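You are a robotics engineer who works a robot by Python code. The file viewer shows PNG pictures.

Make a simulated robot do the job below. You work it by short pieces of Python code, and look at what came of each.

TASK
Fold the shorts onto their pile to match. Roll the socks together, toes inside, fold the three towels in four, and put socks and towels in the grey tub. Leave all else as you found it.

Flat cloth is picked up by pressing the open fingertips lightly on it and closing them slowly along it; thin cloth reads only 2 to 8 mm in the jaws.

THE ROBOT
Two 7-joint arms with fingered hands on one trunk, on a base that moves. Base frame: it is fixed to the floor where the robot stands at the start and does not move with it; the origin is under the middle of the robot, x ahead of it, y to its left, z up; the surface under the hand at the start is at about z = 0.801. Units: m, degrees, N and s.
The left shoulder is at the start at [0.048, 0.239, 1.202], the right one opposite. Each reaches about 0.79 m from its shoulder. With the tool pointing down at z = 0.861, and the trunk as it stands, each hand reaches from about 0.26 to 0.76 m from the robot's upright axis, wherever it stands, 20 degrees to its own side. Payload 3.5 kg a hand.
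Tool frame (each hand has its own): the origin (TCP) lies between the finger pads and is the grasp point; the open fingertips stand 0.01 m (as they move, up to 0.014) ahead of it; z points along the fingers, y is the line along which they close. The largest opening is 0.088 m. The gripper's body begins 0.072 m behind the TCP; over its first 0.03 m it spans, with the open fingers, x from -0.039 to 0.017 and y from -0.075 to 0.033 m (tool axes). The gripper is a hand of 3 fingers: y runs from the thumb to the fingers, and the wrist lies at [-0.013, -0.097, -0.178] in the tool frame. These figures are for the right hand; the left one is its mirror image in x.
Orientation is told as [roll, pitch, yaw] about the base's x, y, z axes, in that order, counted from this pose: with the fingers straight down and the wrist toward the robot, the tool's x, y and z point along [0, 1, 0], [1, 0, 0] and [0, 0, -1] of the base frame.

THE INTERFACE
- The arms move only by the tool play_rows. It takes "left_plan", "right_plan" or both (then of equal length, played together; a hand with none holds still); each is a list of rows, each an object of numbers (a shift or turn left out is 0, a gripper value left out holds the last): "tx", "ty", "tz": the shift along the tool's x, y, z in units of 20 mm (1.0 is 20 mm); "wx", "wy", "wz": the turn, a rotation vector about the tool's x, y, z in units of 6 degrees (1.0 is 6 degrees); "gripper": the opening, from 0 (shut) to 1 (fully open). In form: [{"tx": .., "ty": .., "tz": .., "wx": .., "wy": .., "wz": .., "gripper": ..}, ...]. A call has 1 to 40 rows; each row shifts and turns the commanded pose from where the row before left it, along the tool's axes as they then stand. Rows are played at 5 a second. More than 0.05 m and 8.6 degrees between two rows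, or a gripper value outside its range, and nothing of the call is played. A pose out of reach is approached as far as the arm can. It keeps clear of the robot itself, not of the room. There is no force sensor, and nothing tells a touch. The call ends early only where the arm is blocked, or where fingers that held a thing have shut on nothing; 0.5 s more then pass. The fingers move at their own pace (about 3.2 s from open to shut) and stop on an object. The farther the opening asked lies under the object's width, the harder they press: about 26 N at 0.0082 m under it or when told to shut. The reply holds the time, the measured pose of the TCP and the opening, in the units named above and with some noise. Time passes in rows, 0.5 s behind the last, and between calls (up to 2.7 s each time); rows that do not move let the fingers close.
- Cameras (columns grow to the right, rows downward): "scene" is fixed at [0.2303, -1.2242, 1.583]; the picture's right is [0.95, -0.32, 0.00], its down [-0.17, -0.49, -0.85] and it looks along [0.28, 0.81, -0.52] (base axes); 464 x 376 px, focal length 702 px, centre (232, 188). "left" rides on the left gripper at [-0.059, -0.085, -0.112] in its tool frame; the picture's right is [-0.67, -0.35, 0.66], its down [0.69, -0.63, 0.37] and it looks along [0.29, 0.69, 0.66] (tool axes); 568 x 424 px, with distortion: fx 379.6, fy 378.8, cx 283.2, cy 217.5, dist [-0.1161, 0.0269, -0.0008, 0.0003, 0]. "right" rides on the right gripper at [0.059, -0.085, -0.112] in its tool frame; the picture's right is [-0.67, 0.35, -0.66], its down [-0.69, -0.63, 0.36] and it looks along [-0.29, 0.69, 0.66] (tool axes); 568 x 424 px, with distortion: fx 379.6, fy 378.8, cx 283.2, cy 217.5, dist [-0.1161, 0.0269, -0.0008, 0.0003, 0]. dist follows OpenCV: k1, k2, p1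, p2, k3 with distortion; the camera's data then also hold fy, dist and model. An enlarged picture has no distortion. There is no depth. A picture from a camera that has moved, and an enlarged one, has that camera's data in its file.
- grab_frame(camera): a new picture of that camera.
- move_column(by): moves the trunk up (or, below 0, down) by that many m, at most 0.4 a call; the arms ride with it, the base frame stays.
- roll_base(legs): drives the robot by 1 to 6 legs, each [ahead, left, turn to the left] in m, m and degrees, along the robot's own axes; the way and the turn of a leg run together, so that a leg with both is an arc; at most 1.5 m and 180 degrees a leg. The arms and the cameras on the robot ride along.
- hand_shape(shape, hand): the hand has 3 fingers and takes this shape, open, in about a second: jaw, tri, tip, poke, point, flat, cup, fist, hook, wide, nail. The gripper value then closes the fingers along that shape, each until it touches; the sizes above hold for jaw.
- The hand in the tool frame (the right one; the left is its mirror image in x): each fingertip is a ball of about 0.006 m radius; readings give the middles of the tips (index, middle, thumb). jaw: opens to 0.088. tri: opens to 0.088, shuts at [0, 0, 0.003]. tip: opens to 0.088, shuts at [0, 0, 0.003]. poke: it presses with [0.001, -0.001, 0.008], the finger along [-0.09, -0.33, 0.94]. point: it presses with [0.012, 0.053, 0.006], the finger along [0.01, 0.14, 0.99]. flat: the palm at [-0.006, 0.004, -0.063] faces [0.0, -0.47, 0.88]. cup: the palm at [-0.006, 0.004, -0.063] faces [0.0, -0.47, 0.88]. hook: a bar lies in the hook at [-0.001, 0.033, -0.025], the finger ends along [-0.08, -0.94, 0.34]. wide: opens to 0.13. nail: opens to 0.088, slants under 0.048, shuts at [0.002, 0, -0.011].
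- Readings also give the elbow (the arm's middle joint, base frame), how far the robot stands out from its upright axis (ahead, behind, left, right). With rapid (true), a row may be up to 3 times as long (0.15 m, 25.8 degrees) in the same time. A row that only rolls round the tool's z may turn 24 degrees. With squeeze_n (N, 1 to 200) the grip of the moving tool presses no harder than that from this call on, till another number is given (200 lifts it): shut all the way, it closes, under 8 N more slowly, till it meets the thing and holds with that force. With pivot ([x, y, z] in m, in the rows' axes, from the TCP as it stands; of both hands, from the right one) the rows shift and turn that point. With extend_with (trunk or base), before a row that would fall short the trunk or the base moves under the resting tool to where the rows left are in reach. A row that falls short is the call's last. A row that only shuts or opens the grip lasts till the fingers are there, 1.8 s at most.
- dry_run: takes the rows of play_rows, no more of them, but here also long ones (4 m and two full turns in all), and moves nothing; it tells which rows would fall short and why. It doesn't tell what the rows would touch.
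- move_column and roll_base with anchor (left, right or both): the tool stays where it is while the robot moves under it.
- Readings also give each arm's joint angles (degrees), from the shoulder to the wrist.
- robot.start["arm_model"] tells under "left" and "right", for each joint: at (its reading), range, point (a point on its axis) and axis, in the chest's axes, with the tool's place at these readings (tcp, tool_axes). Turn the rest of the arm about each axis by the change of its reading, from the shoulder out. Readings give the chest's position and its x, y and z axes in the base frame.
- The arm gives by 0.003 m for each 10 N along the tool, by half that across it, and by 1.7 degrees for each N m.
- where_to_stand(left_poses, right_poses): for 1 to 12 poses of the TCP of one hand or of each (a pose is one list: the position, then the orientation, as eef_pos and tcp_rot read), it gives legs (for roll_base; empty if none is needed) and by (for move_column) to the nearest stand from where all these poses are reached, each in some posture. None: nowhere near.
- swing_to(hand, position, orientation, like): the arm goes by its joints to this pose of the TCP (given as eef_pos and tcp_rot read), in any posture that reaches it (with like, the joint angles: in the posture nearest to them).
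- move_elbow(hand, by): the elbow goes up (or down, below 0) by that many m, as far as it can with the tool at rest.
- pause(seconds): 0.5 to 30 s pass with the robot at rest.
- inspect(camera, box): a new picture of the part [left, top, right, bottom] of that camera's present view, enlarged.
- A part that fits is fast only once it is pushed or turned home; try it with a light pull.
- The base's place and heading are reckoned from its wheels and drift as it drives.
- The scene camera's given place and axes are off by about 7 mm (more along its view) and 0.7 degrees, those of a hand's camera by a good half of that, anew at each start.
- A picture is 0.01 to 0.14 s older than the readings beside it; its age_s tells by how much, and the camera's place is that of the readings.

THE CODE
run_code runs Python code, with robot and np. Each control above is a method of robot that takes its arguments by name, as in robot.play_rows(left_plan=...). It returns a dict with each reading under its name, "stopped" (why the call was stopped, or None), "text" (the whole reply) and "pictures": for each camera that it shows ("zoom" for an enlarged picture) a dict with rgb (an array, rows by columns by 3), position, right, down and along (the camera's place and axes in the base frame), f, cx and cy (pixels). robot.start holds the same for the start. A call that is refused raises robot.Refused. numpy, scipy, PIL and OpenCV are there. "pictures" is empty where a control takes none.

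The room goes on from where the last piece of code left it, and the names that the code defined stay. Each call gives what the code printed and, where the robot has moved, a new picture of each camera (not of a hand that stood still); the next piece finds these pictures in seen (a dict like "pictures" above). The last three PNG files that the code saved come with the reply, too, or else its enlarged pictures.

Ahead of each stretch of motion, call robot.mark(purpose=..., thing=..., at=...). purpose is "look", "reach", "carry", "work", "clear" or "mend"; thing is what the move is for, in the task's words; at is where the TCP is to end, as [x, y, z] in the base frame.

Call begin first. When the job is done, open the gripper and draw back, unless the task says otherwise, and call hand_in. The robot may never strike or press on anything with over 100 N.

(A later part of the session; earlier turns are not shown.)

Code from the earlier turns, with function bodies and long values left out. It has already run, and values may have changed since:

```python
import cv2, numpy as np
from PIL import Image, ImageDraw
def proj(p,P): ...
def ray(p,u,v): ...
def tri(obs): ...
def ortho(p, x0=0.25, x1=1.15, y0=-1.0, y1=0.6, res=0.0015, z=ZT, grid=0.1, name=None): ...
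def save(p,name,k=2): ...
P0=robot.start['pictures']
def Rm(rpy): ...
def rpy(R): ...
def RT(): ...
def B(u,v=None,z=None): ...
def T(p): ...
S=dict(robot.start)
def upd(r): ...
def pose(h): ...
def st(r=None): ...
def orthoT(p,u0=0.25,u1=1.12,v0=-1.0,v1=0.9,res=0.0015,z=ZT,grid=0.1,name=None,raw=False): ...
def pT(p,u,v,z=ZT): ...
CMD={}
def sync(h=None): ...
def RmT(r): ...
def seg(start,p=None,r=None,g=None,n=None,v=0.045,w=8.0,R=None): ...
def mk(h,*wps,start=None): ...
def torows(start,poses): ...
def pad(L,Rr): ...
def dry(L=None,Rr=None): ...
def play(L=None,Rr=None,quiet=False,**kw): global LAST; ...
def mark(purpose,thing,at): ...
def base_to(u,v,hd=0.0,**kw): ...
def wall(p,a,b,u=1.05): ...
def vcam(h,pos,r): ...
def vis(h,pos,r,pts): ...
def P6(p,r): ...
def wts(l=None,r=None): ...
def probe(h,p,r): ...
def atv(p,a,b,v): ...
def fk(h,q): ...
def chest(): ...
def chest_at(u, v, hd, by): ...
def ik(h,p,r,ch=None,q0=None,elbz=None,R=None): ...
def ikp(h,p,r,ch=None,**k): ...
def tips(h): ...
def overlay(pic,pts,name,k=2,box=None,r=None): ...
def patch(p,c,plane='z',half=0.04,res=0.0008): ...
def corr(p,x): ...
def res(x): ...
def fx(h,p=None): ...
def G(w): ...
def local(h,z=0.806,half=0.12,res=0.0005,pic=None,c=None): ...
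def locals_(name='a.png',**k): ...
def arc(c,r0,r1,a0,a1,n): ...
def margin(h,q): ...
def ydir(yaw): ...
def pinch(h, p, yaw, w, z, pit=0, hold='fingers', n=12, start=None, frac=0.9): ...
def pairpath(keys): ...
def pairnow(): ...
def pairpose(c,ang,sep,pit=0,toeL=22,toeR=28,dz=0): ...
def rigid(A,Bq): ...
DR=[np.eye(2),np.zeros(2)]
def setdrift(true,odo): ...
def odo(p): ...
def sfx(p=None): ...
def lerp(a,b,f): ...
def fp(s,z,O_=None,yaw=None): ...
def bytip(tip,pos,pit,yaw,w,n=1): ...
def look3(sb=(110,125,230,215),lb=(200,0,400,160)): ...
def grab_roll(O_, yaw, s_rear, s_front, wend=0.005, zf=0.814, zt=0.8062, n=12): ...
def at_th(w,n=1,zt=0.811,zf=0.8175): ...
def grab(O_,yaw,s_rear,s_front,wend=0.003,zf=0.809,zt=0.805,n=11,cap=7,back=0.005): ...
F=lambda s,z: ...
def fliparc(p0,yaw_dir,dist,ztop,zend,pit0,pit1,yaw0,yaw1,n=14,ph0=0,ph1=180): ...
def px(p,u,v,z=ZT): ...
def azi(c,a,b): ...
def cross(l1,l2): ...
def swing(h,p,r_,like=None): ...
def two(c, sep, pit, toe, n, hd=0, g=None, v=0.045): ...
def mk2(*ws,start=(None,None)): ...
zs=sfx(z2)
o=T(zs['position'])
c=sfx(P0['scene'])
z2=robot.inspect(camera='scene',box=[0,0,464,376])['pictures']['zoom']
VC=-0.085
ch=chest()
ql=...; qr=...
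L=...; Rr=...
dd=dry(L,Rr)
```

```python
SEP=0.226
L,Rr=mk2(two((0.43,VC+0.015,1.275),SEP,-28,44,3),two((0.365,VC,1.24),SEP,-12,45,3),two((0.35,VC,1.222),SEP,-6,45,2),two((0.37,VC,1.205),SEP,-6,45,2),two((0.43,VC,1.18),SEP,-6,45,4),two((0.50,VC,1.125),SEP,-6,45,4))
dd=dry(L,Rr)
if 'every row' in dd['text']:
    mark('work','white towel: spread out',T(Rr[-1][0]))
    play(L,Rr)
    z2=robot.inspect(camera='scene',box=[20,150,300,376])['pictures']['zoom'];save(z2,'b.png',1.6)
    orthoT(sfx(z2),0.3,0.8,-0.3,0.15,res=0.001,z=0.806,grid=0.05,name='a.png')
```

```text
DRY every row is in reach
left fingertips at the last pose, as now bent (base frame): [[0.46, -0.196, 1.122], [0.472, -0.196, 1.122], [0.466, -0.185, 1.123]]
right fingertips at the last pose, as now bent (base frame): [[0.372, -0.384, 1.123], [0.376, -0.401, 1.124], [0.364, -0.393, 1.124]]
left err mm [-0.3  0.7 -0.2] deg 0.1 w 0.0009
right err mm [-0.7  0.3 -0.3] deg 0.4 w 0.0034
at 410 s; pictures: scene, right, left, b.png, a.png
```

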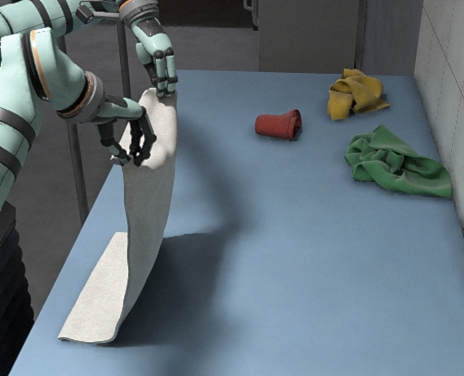

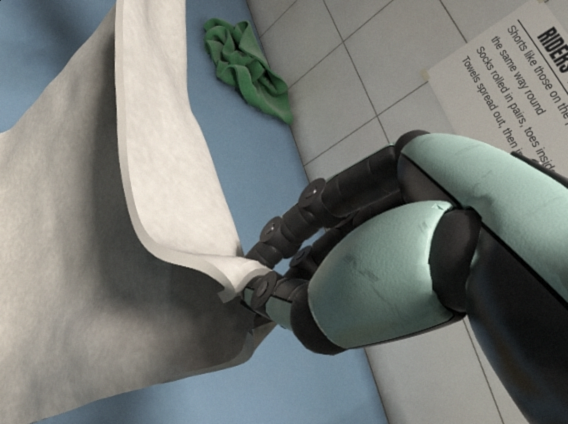

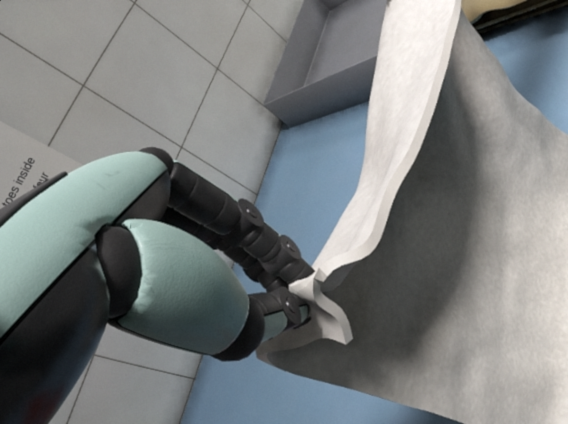

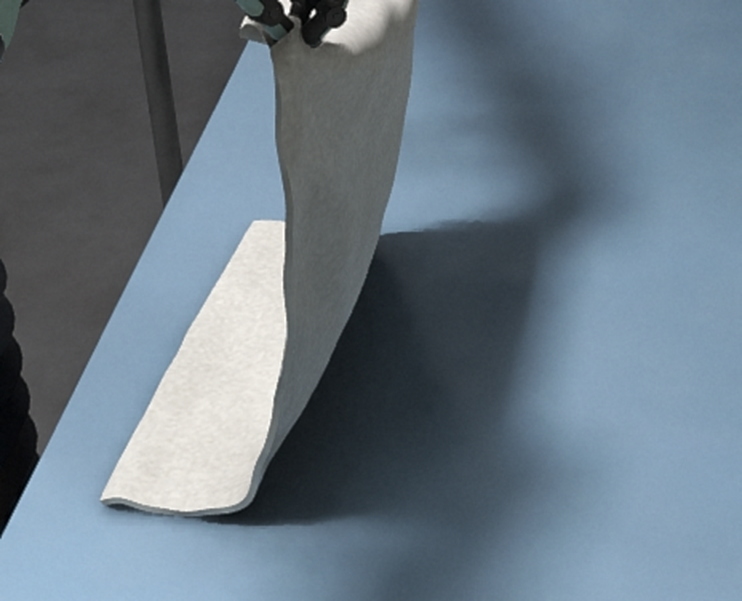

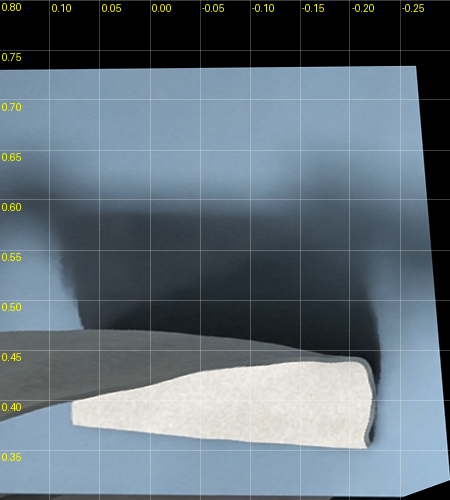

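```python
VC=-0.078
L,Rr=mk2(two((0.60,VC,1.025),SEP,-6,45,4),two((0.70,VC,0.925),SEP,-6,45,4),two((0.752,VC,0.865),SEP,-8,43,4))
dd=dry(L,Rr)
if 'every row' in dd['text']:
    play(L,Rr)
    z2=robot.inspect(camera='scene',box=[20,130,340,376])['pictures']['zoom'];save(z2,'b.png',1.6)
    orthoT(sfx(z2),0.3,0.85,-0.3,0.15,res=0.001,z=0.806,grid=0.05,name='a.png');st()
```

```text
DRY every row is in reach
left fingertips at the last pose, as now bent (base frame): [[0.691, -0.299, 0.862], [0.703, -0.298, 0.862], [0.696, -0.287, 0.863]]
right fingertips at the last pose, as now bent (base frame): [[0.603, -0.487, 0.864], [0.607, -0.504, 0.865], [0.594, -0.496, 0.865]]
left err mm [ 0.7  0.2 -0.3] deg 0.2 w 0.0009
right err mm [ 0.9 -0.2 -0.2] deg 0.2 w 0.0034
left T [0.7527 0.0352 0.8647] rpyT [  0.   -8.  -43.2] w 0.0009 j [72.0, 26.9, -39.3, 40.5, 92.4, -57.6, -16.8] elbT [0.39 0.2  1.05]
right T [ 0.7529 -0.1912  0.8648] rpyT [ 0.1 -8.  42.8] w 0.0034 j [71.5, 21.8, -30.5, 39.3, 83.2, -60.3, -14.9] elbT [ 0.39 -0.36  1.04]
base T [ 0.034 -0.086] -0.2 trunk [-0.217, 0.237] chestT [ 0.055 -0.089  1.143] out [0.75, 0.24, 0.36, 0.34] t 414.0
at 414 s; pictures: scene, right, left, b.png, a.png
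```

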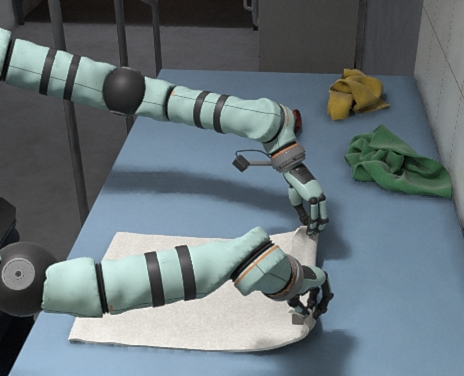

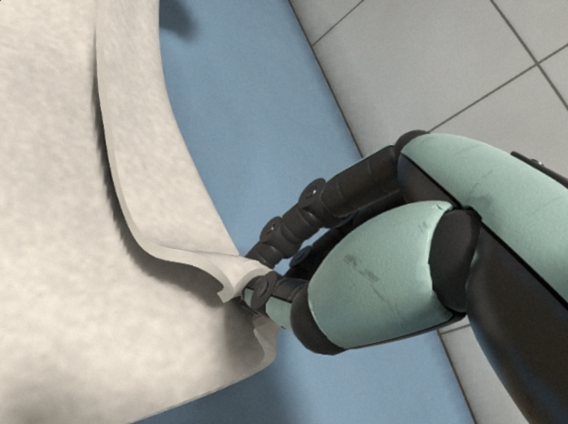

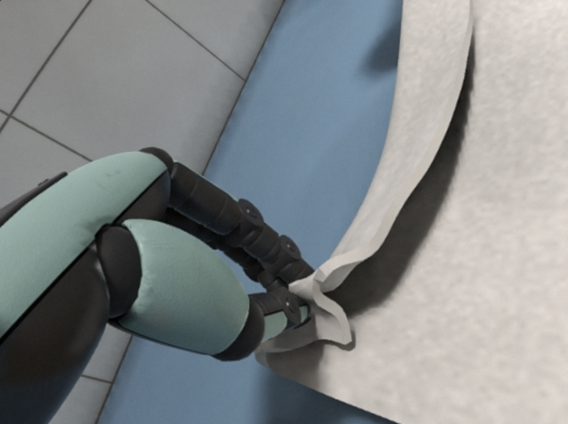

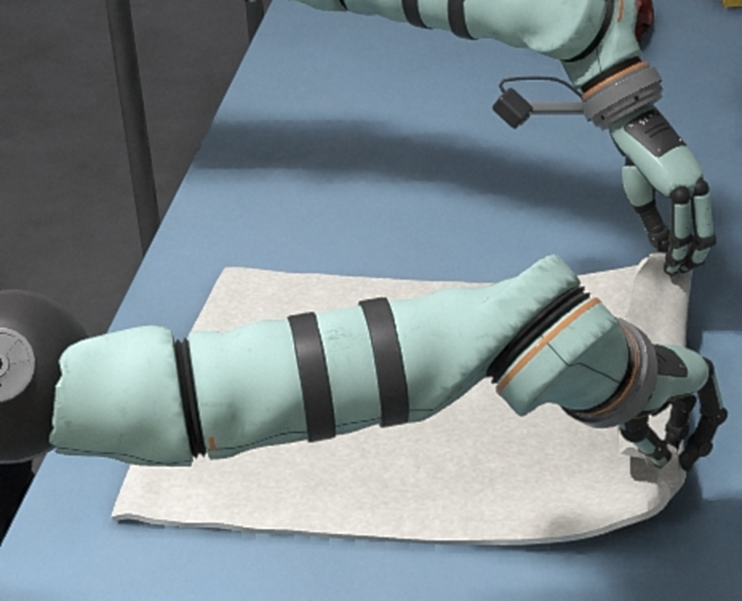

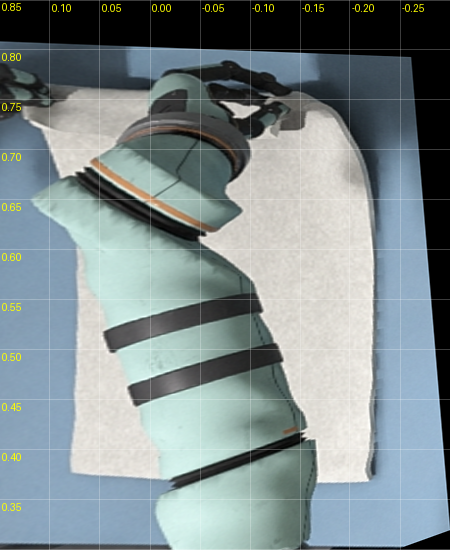

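```python
def overlay(box,name='a.png',k=2,hands=('left','right')):
    z=robot.inspect(camera='scene',box=list(box))['pictures']['zoom'];c=sfx(z)
    im=Image.fromarray(z['rgb']);im=im.resize((int(im.width*k),int(im.height*k)),Image.LANCZOS);D=ImageDraw.Draw(im)
    for h in hands:
        for t in tips(h):
            a,b=(proj(c,t)[0]+0.5)*k;r=0.006*c['f']/np.dot(np.array(t)-c['position'],c['along'])*k
            D.ellipse([a-r,b-r,a+r,b+r],outline=(255,0,255))
    im.save(name);return c
c1=overlay((280,270,360,340),'a.png');c2=overlay((275,185,355,255),'b.png')
```

```text
at 414 s; pictures: a.png, b.png
```

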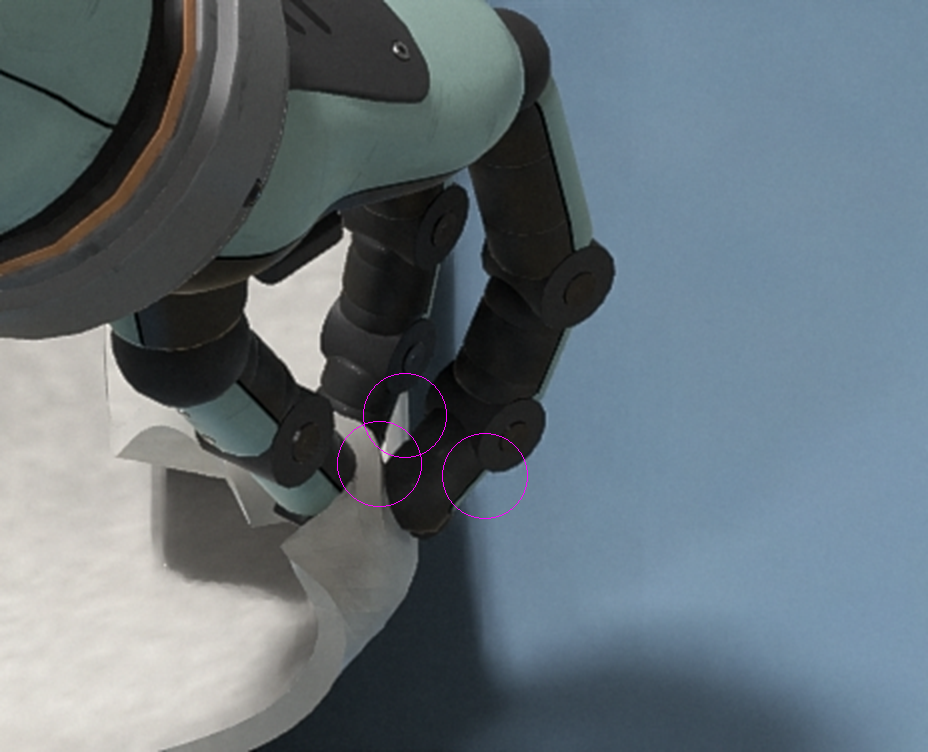

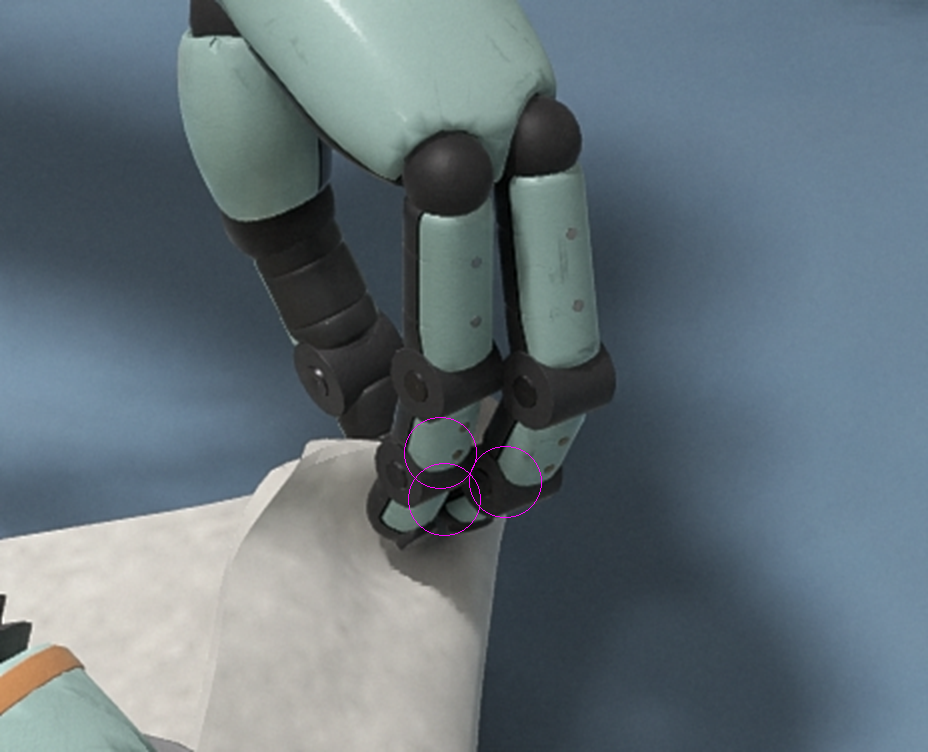

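```python
DR[1]=DR[1]+np.array([0.008,0.002])
VC=-0.068
L,Rr=mk2(two((0.715,-0.075,0.925),SEP,-8,44,3),two((0.65,-0.072,0.968),SEP,-9,45,3),two((0.58,-0.07,0.975),SEP,-10,45,3),two((0.51,VC,0.945),SEP,-12,45,3,hd=-1),two((0.455,VC,0.895),SEP,-14,45,3,hd=-1.5),two((0.425,VC,0.845),0.224,-14,45,3,hd=-1.7))
dd=dry(L,Rr)
if 'every row' in dd['text']:
    mark('work','white towel: first fold',T(Rr[-1][0]))
    play(L,Rr)
    z2=robot.inspect(camera='scene',box=[20,170,270,376])['pictures']['zoom'];save(z2,'b.png',2)
    lp=robot.grab_frame(camera='left')['pictures']['left'];rp=robot.grab_frame(camera='right')['pictures']['right']
    Image.fromarray(np.hstack([local('left',0.807,pic=lp),local('right',0.807,pic=rp)])).save('a.png')
```

```text
DRY every row is in reach
left fingertips at the last pose, as now bent (base frame): [[0.403, -0.151, 0.843], [0.414, -0.151, 0.843], [0.408, -0.14, 0.843]]
right fingertips at the last pose, as now bent (base frame): [[0.31, -0.334, 0.845], [0.314, -0.351, 0.845], [0.301, -0.344, 0.844]]
left err mm [0.1 0.5 0.1] deg 0.5 w 0.0009
right err mm [0.3 0.5 0.5] deg 0.3 w 0.0034
at 418 s; pictures: scene, right, left, b.png, a.png
```

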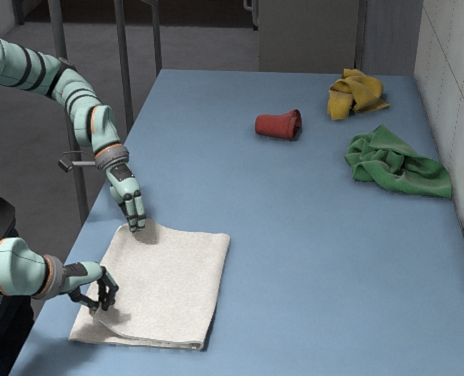

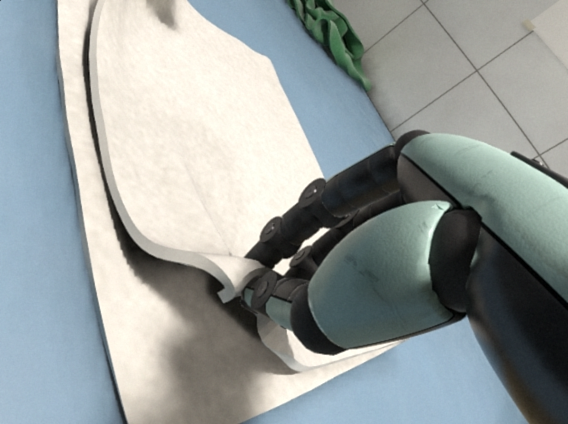

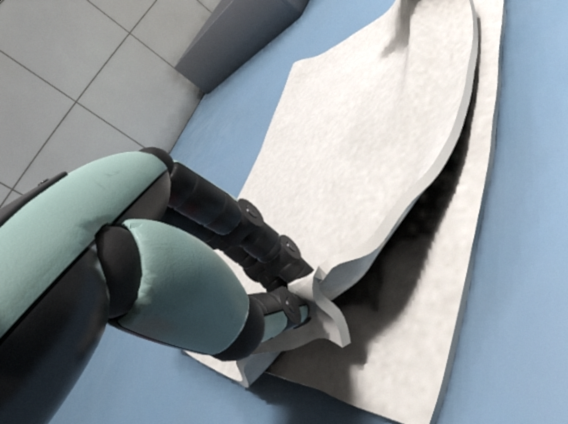

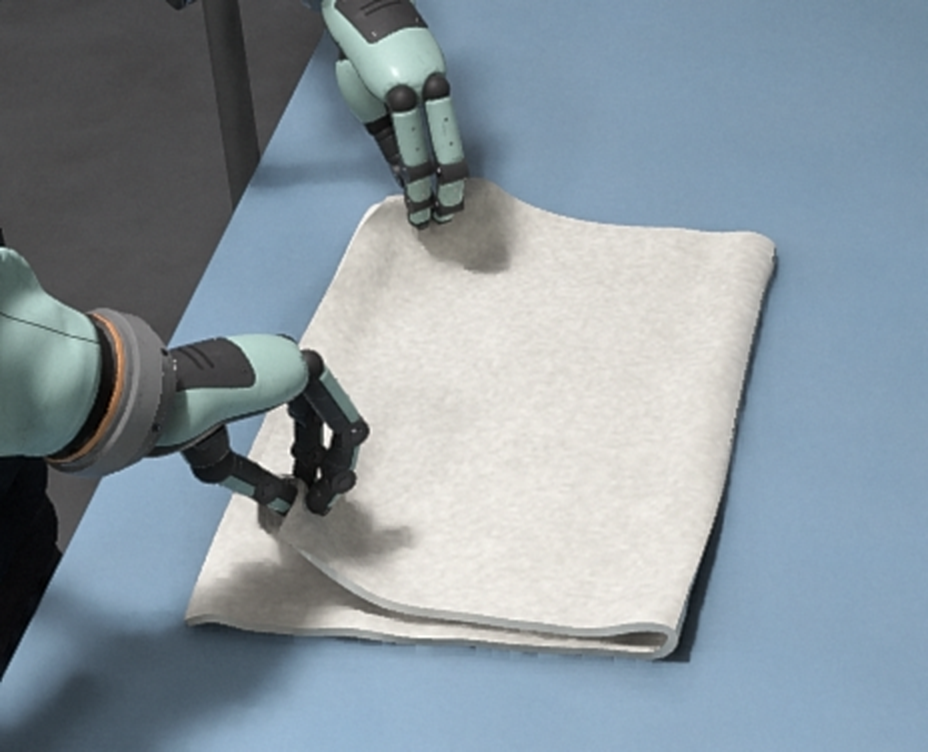

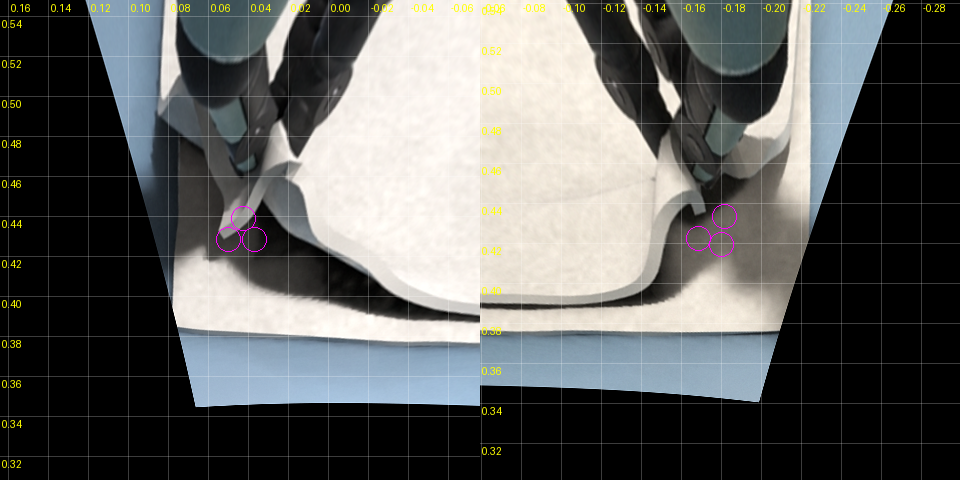

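```python
def unpinch(h,fpos,yaw,w1=0.042,zf=0.8175,zt=0.8175,n=7,up=0.045,pit0=-8):
    f=np.array([fpos[0],fpos[1],zf]);out=[bytip('fingers',f+[0,0,0.001],pit0,yaw,0.002,3)]
    out[0]['g']=0
    for k in range(1,n+1):
        w=w1*k/n;out.append(bytip('fingers',f,pit0*(1-k/n)-np.degrees((zf-zt)/(w1+0.012))*k/n,yaw,w,1))
    out+=[dict(n=1),bytip('fingers',f+[0,0,up],-5,yaw,w1,3)]
    return out
L=mk('left',*unpinch('left',(0.425,0.038),-46.5));Rr=mk('right',*unpinch('right',(0.416,-0.176),43.5))
dd=dry(L,Rr)
if 'every row' in dd['text']:
    play(L,Rr)
    z2=robot.inspect(camera='scene',box=[20,170,270,376])['pictures']['zoom'];save(z2,'b.png',2)
    lp=robot.grab_frame(camera='left')['pictures']['left'];rp=robot.grab_frame(camera='right')['pictures']['right']
    Image.fromarray(np.hstack([local('left',0.81,pic=lp),local('right',0.81,pic=rp)])).save('a.png')
    orthoT(sfx(z2),0.33,0.68,-0.27,0.13,res=0.0005,z=0.81,grid=0.02,name='c.png')
```

```text
DRY every row is in reach
left fingertips at the last pose, as now bent (base frame): [[0.389, -0.129, 0.86], [0.4, -0.129, 0.859], [0.394, -0.118, 0.861]]
right fingertips at the last pose, as now bent (base frame): [[0.28, -0.337, 0.861], [0.284, -0.353, 0.862], [0.272, -0.346, 0.863]]
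left err mm [-0.1  0.3 -0.2] deg 0.4 w 0.0414
right err mm [0.1 0.1 0.4] deg 0.1 w 0.042
at 422 s; pictures: scene, right, left, b.png, a.png, c.png
```

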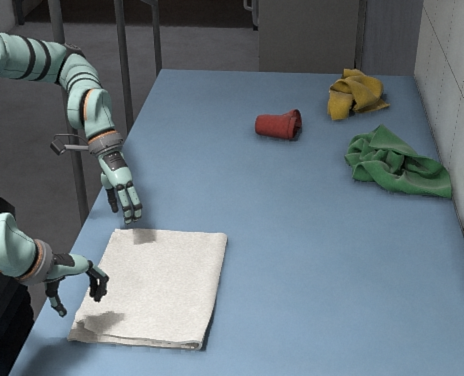

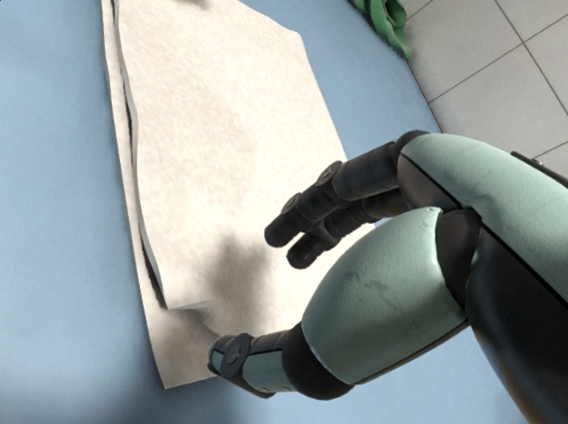

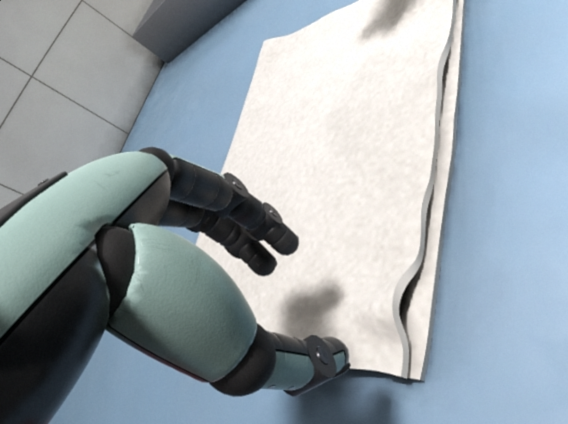

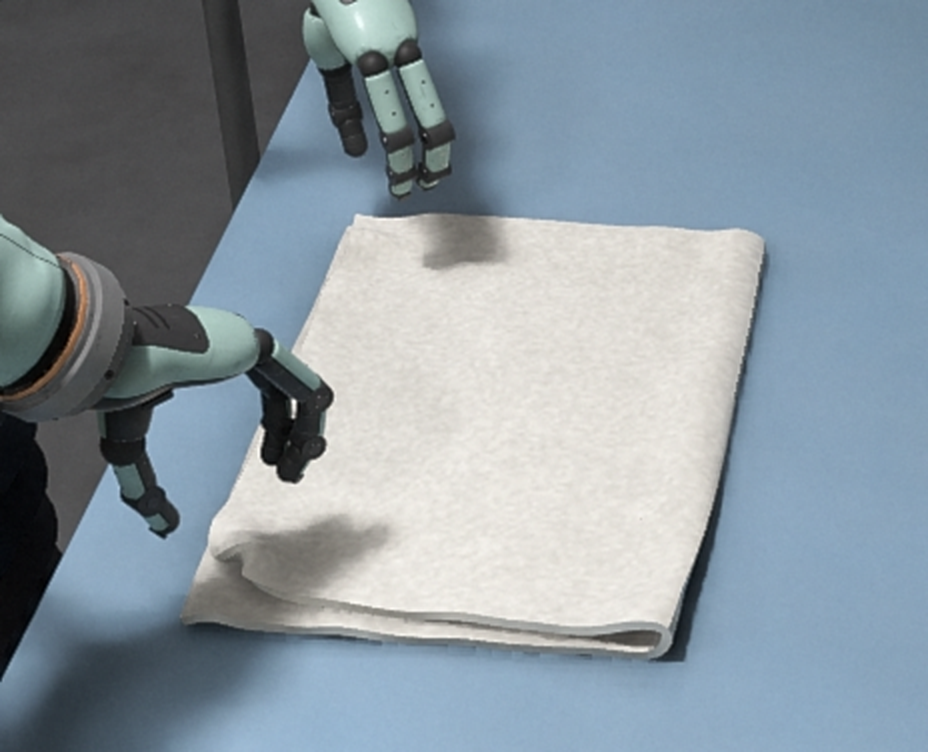

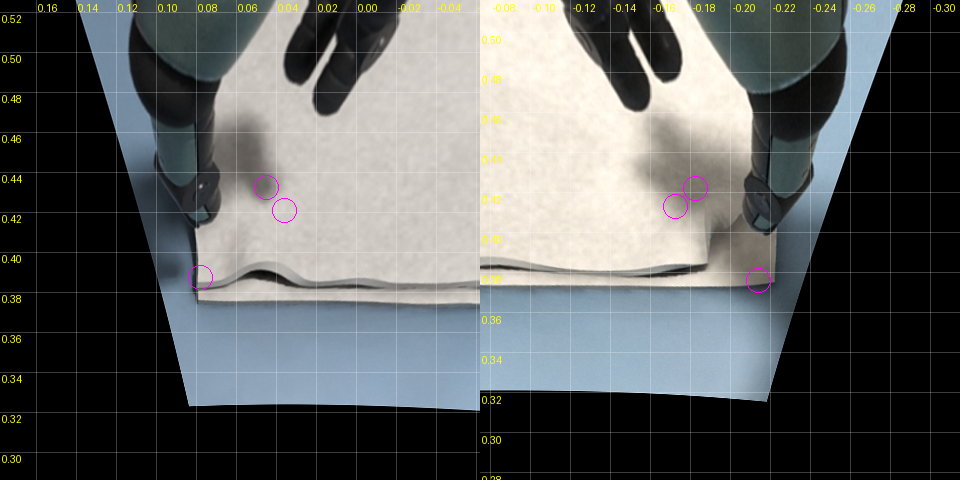

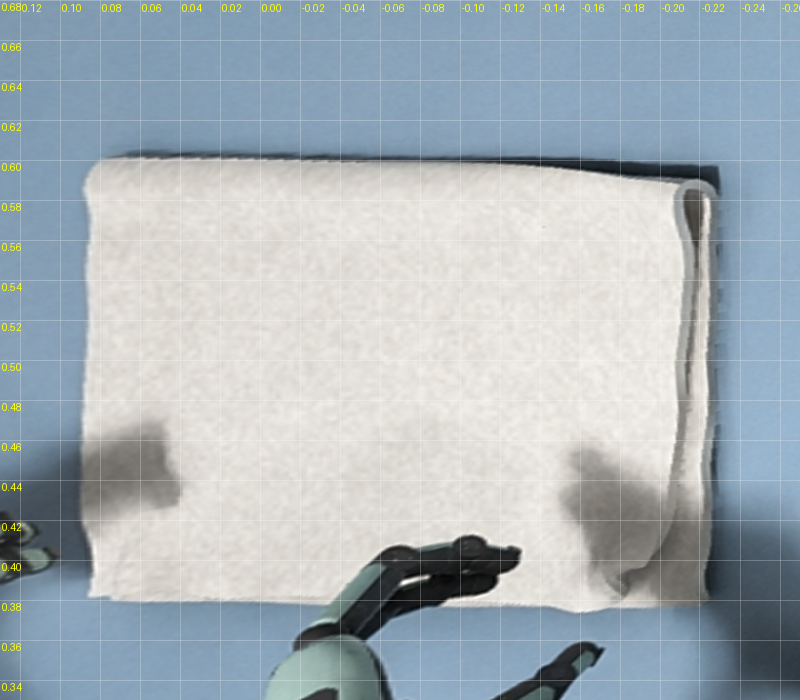

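```python
z2=robot.inspect(camera='scene',box=[58,295,128,352])['pictures']['zoom'];save(z2,'b.png',2)
z3=robot.inspect(camera='right',box=[110,250,270,400])['pictures']['zoom'];save(z3,'a.png',1.6)
```

```text
at 422 s; pictures: b.png, a.png
```

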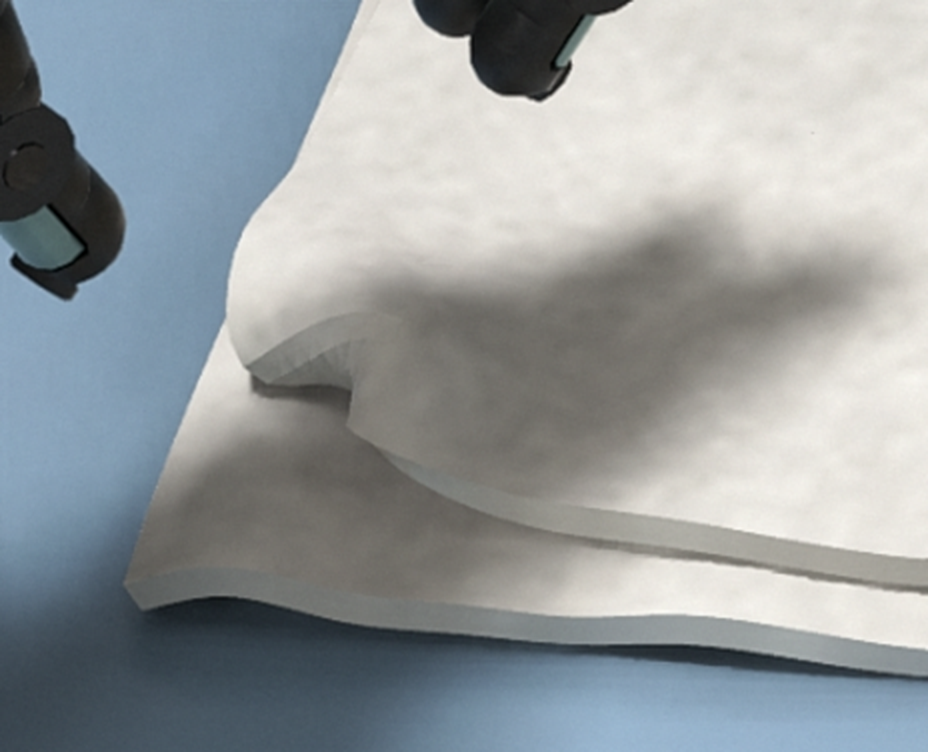

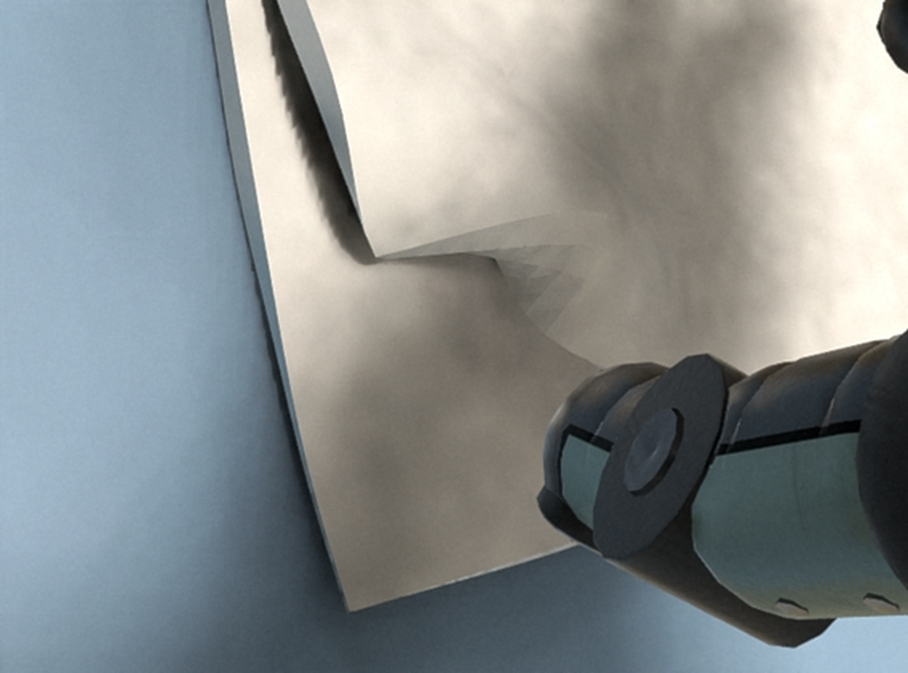

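```python
f=np.array([0.408,-0.137,0.8138]);yw=76
wp=[bytip('fingers',f+[0,0,0.022],0,yw,0.018,4),bytip('fingers',f,2,yw,0.018,3)]
for k in range(1,8): wp.append(bytip('fingers',f,1,yw,0.018+0.05*k/7,1))
wp+=[dict(n=1),bytip('fingers',f+[0,0,0.045],-3,yw,0.06,3)]
Rr=mk('right',*wp);dd=dry(None,Rr)
if 'every row' in dd['text']:
    mark('mend','white towel: rumpled corner',wp[-3]['p'])
    play(None,Rr)
    z2=robot.inspect(camera='scene',box=[40,270,160,365])['pictures']['zoom'];save(z2,'b.png',1.6)
    z2=robot.inspect(camera='scene',box=[20,170,270,376])['pictures']['zoom']
    orthoT(sfx(z2),0.33,0.68,-0.27,0.13,res=0.0005,z=0.81,grid=0.02,name='c.png')
```

```text
DRY every row is in reach
right fingertips at the last pose, as now bent (base frame): [[0.3, -0.303, 0.859], [0.311, -0.312, 0.859], [0.269, -0.348, 0.856]]
right err mm [0.1 0.2 0.2] deg 0.1 w 0.0585
at 426 s; pictures: scene, right, b.png, c.png
```

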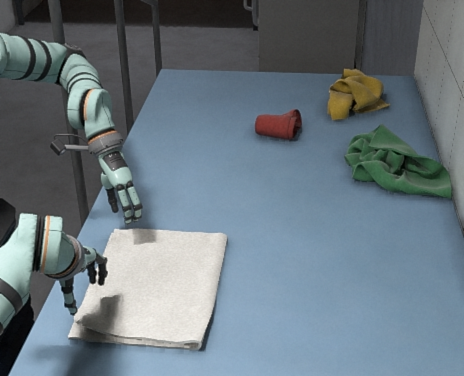

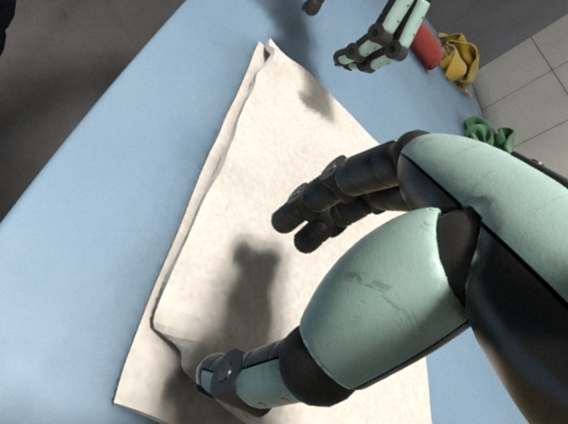

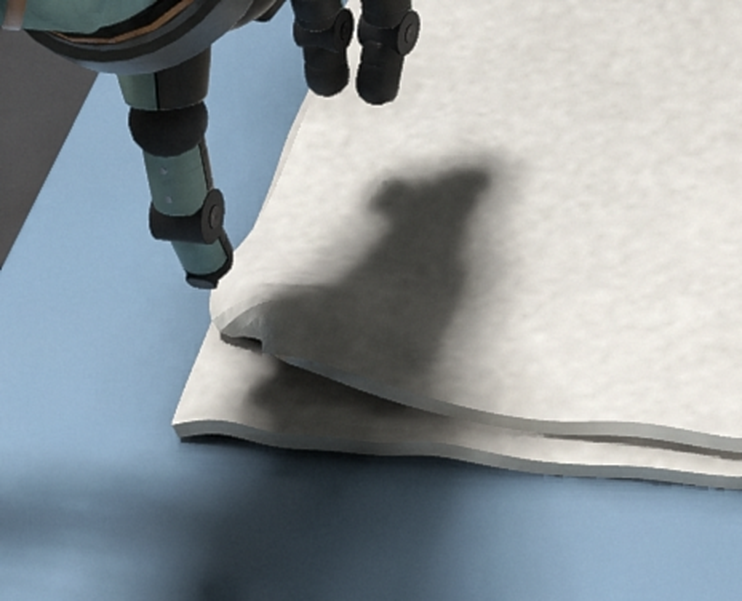

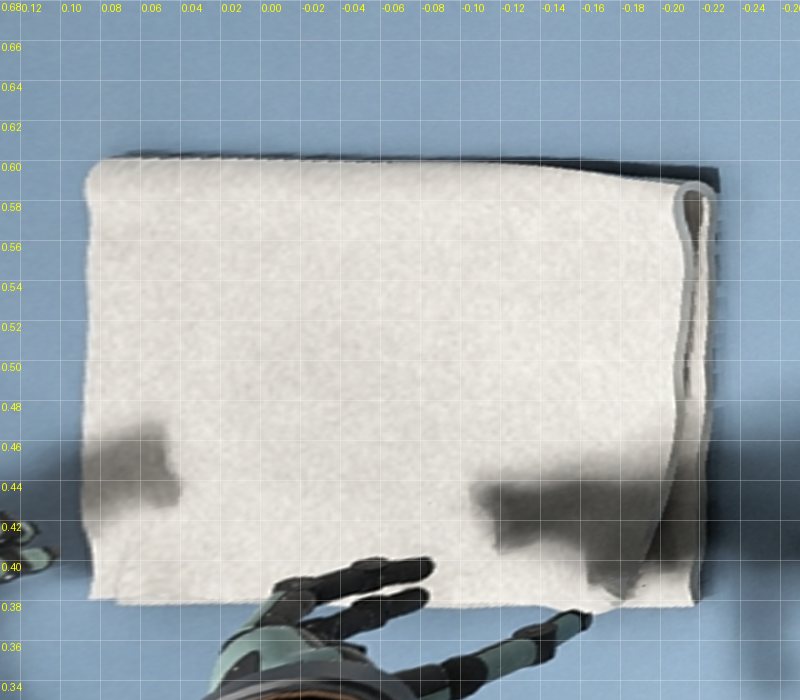

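```python
def edgegrab(O_,yaw_in,inner,s_out=-0.012,s_in=0.05,wend=0.004,z_in=0.8135,z_out=0.8062,n=11,cap=12,hov=0.035):
    # O_: point on the edge; yaw_in: direction into the cloth; inner: the tips that stand on the cloth and stay
    w0=s_in-s_out-0.012;yaw=yaw_in if inner=='fingers' else (yaw_in+360)%360-180;sg=-1 if inner=='fingers' else 1
    def at(w,dz=0,n=1):
        a=min(cap,np.degrees(np.arcsin(min(0.9,(z_in-z_out)/(w+0.012)))))
        zi=z_out+(w+0.012)*np.sin(np.radians(a))
        return bytip(inner,fp(s_in-0.004*(1-w/w0),0.5*(zi+z_in)+dz,O_,yaw_in),sg*a,yaw,w,n)
    return [at(w0,hov,3),at(w0,0,4)]+[at(w0+(wend-w0)*k/n) for k in range(1,n+1)]+[dict(n=2)]
gl=edgegrab((0.560,0.083),-90,'fingers');gr=edgegrab((0.415,0.081),-90,'thumb')
print(gl[0],gr[0])
L,Rr=mk2((dict(p=(0.50,0.075,0.885),r=(0,-6,-72),g=G(0.05),n=4),dict(p=(0.405,-0.08,0.875),r=(0,0,85),g=G(0.05),n=4)),(dict(gl[0],n=4),dict(gr[0],n=4)))
L2,R2=mk2(*zip(gl[1:],gr[1:]),start=(L[-1],Rr[-1]))
dd=dry(L+L2,Rr+R2)
if 'every row' in dd['text']:
    mark('reach','white towel',gl[1]['p'])
    play(L,Rr)
    lp=robot.grab_frame(camera='left')['pictures']['left'];rp=robot.grab_frame(camera='right')['pictures']['right']
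    Image.fromarray(np.hstack([local('left',0.808,pic=lp),local('right',0.808,pic=rp)])).save('a.png');st()
```

```text
{'p': array([0.56      , 0.0641376 , 0.84782913]), 'r': (0, np.float64(-6.761801108462083), -90), 'g': 0.5681818181818182, 'n': 3} {'p': array([0.415     , 0.0621376 , 0.84782913]), 'r': (0, np.float64(6.761801108462083), 90), 'g': 0.5681818181818182, 'n': 3}
DRY every row is in reach
left fingertips at the last pose, as now bent (base frame): [[0.509, -0.222, 0.815], [0.522, -0.229, 0.815], [0.536, -0.176, 0.804]]
right fingertips at the last pose, as now bent (base frame): [[0.404, -0.107, 0.803], [0.417, -0.112, 0.803], [0.378, -0.172, 0.819]]
left err mm [-0.   0.1 -0.3] deg 0.3 w 0.049
right err mm [0.  0.5 0.7] deg 0.2 w 0.0492
left T [0.56   0.0642 0.8475] rpyT [  0.2  -7.  -90.1] w 0.049 j [54.6, 49.5, -44.2, 82.6, 125.6, -78.8, -40.0] elbT [0.32 0.33 1.02]
right T [0.415  0.0627 0.8485] rpyT [-0.1  6.9 89.9] w 0.0492 j [67.2, 8.7, -59.7, 90.0, 85.0, -86.8, 18.5] elbT [ 0.37 -0.29  0.99]
base T [ 0.034 -0.086] -0.2 trunk [-0.217, 0.237] chestT [ 0.055 -0.088  1.142] out [0.59, 0.24, 0.49, 0.3] t 428.2
at 428 s; pictures: scene, right, left, a.png
```

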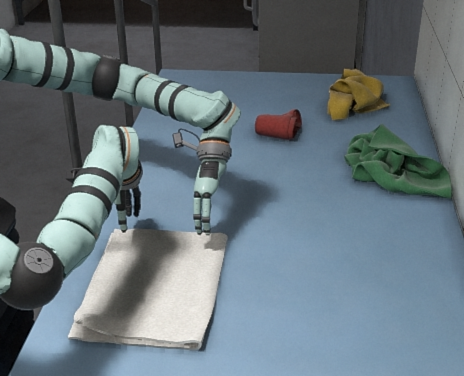

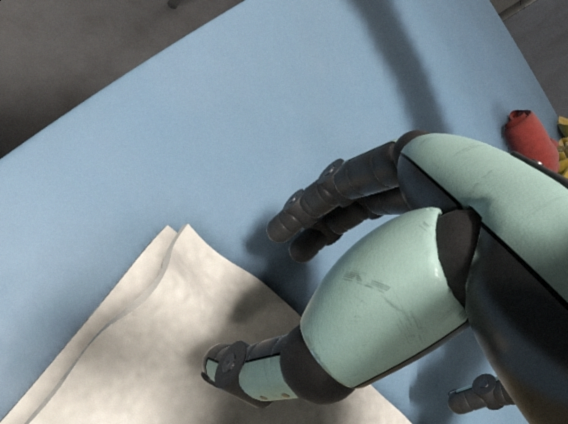

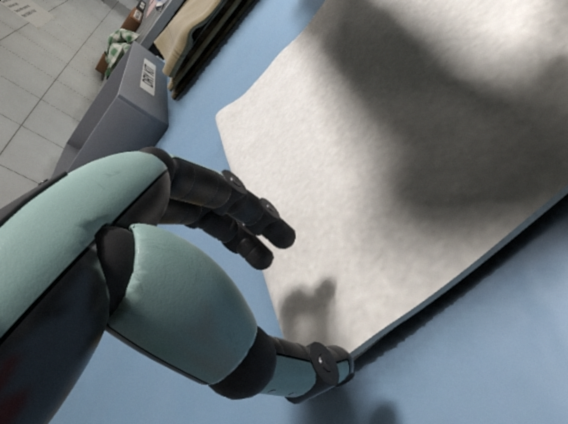

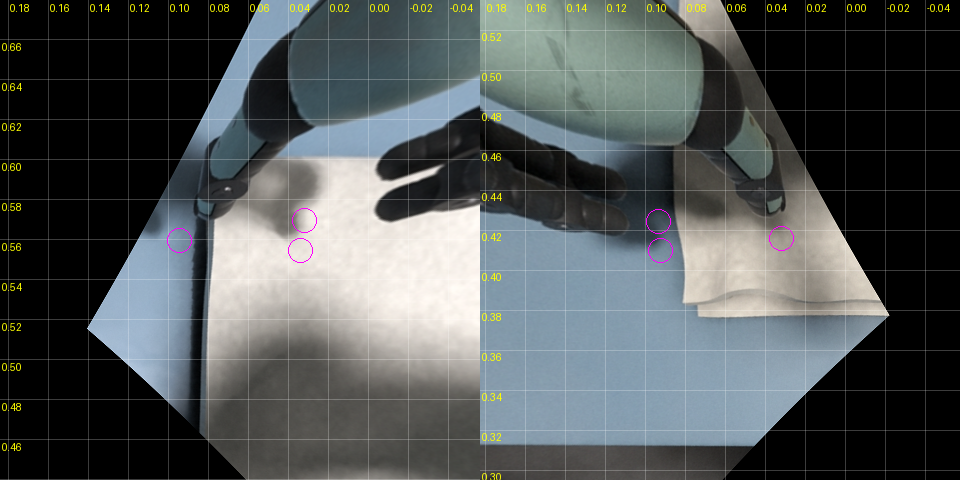

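```python
L2,R2=mk2(*zip(gl[1:],gr[1:]))
mark('work','white towel: second fold',np.array([0.56,-0.175,0.835]))
play(L2,R2);print(S['left_fingertips'],S['right_fingertips'])
def side2(v_,z_,pl,pr,n,ul=0.560,ur=0.415,g=None):
    a=dict(p=(ul,v_,z_),r=(0,pl,-90),n=n);b=dict(p=(ur,v_,z_),r=(0,pr,90),n=n)
    if g is not None: a['g']=g;b['g']=g
    return a,b
L,Rr=mk2(side2(0.040,0.825,-10,10,2,g=G(0.001)),side2(0.02,0.865,-6,4,3),side2(-0.02,0.90,0,-4,3))
dd=dry(L,Rr)
if 'every row' in dd['text']:
    play(L,Rr)
    z2=robot.inspect(camera='scene',box=[40,150,270,360])['pictures']['zoom'];save(z2,'b.png',2)
```

```text
left err mm [-0.   0.1  1.3] deg 0.3 w 0.0074
right err mm [0.1 0.7 1.5] deg 0.2 w 0.0082
[[-0.0068, 0.009, 0.0033], [0.0095, 0.008, 0.0008], [-0.0033, -0.0026, -0.0004]] [[0.0064, 0.01, 0.0032], [-0.0092, 0.0101, 0.0022], [0.001, -0.0053, 0.0015]]
DRY every row is in reach
left fingertips at the last pose, as now bent (base frame): [[0.488, -0.265, 0.897], [0.501, -0.27, 0.898], [0.497, -0.255, 0.899]]
right fingertips at the last pose, as now bent (base frame): [[0.366, -0.186, 0.898], [0.379, -0.192, 0.898], [0.363, -0.202, 0.899]]
left err mm [0.1 0.6 0.5] deg 0.2 w 0.0032
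right err mm [-0.1 -0.2  0.1] deg 0.3 w 0.004
at 435 s; pictures: scene, right, left, b.png
```

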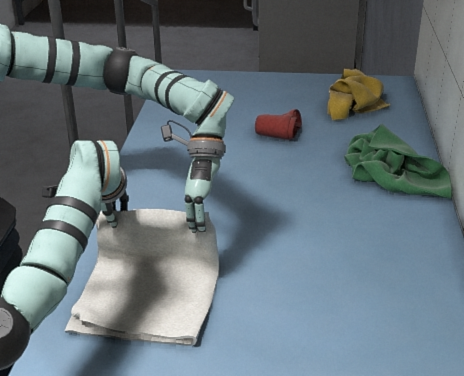

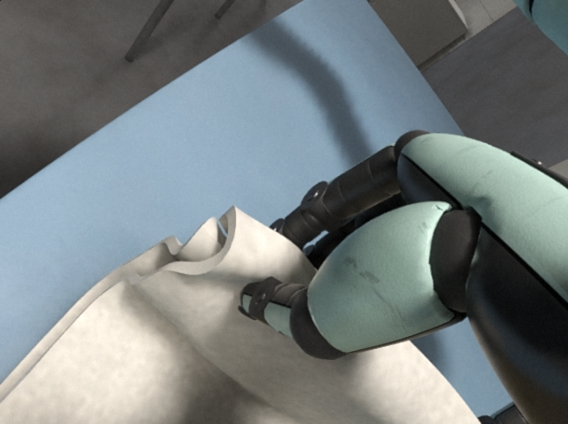

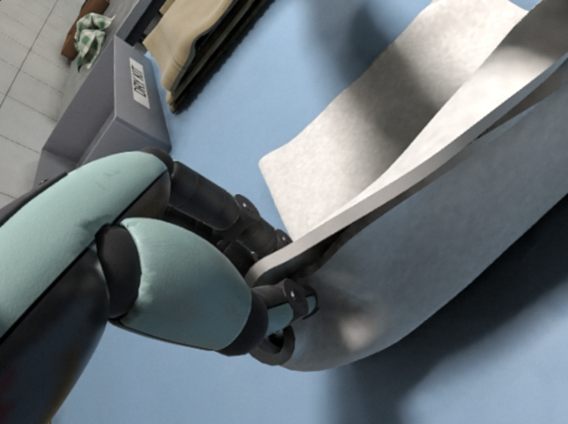

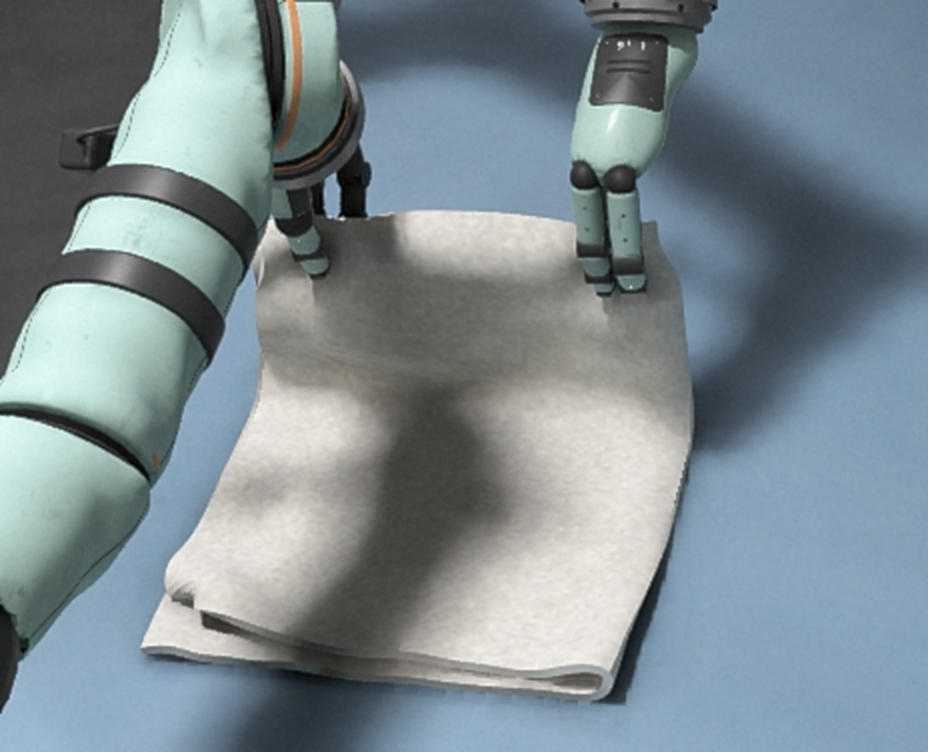

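```python
zs=sfx(z2)
cn=pT(zs,142/2,648/2,0.808);cf=pT(zs,610/2,690/2,0.809);print(cn,cf,pT(zs,380/2,668/2,0.806))
ve=0.5*(cn[1]+cf[1]);print(ve)
vt=ve+0.033
L,Rr=mk2(side2(-0.06,0.922,8,-12,3),side2(-0.105,0.915,20,-22,3),side2(vt+0.028,0.885,32,-30,3),side2(vt+0.006,0.848,42,-36,3))
dd=dry(L,Rr)
if 'every row' in dd['text']:
    play(L,Rr)
    z2=robot.inspect(camera='scene',box=[40,200,250,376])['pictures']['zoom'];save(z2,'b.png',2)
```

```text
[ 0.3681 -0.2011  0.808 ] [ 0.5802 -0.2114  0.809 ] [ 0.4763 -0.203   0.806 ]
-0.20625
DRY every row is in reach
left fingertips at the last pose, as now bent (base frame): [[0.428, -0.395, 0.839], [0.441, -0.4, 0.843], [0.434, -0.389, 0.849]]
right fingertips at the last pose, as now bent (base frame): [[0.302, -0.318, 0.851], [0.317, -0.327, 0.851], [0.3, -0.333, 0.845]]
left err mm [-0.   0.2  1.9] deg 0.4 w 0.0025
right err mm [ 0.2 -1.4  0.3] deg 0.3 w 0.0032
at 438 s; pictures: scene, right, left, b.png
```

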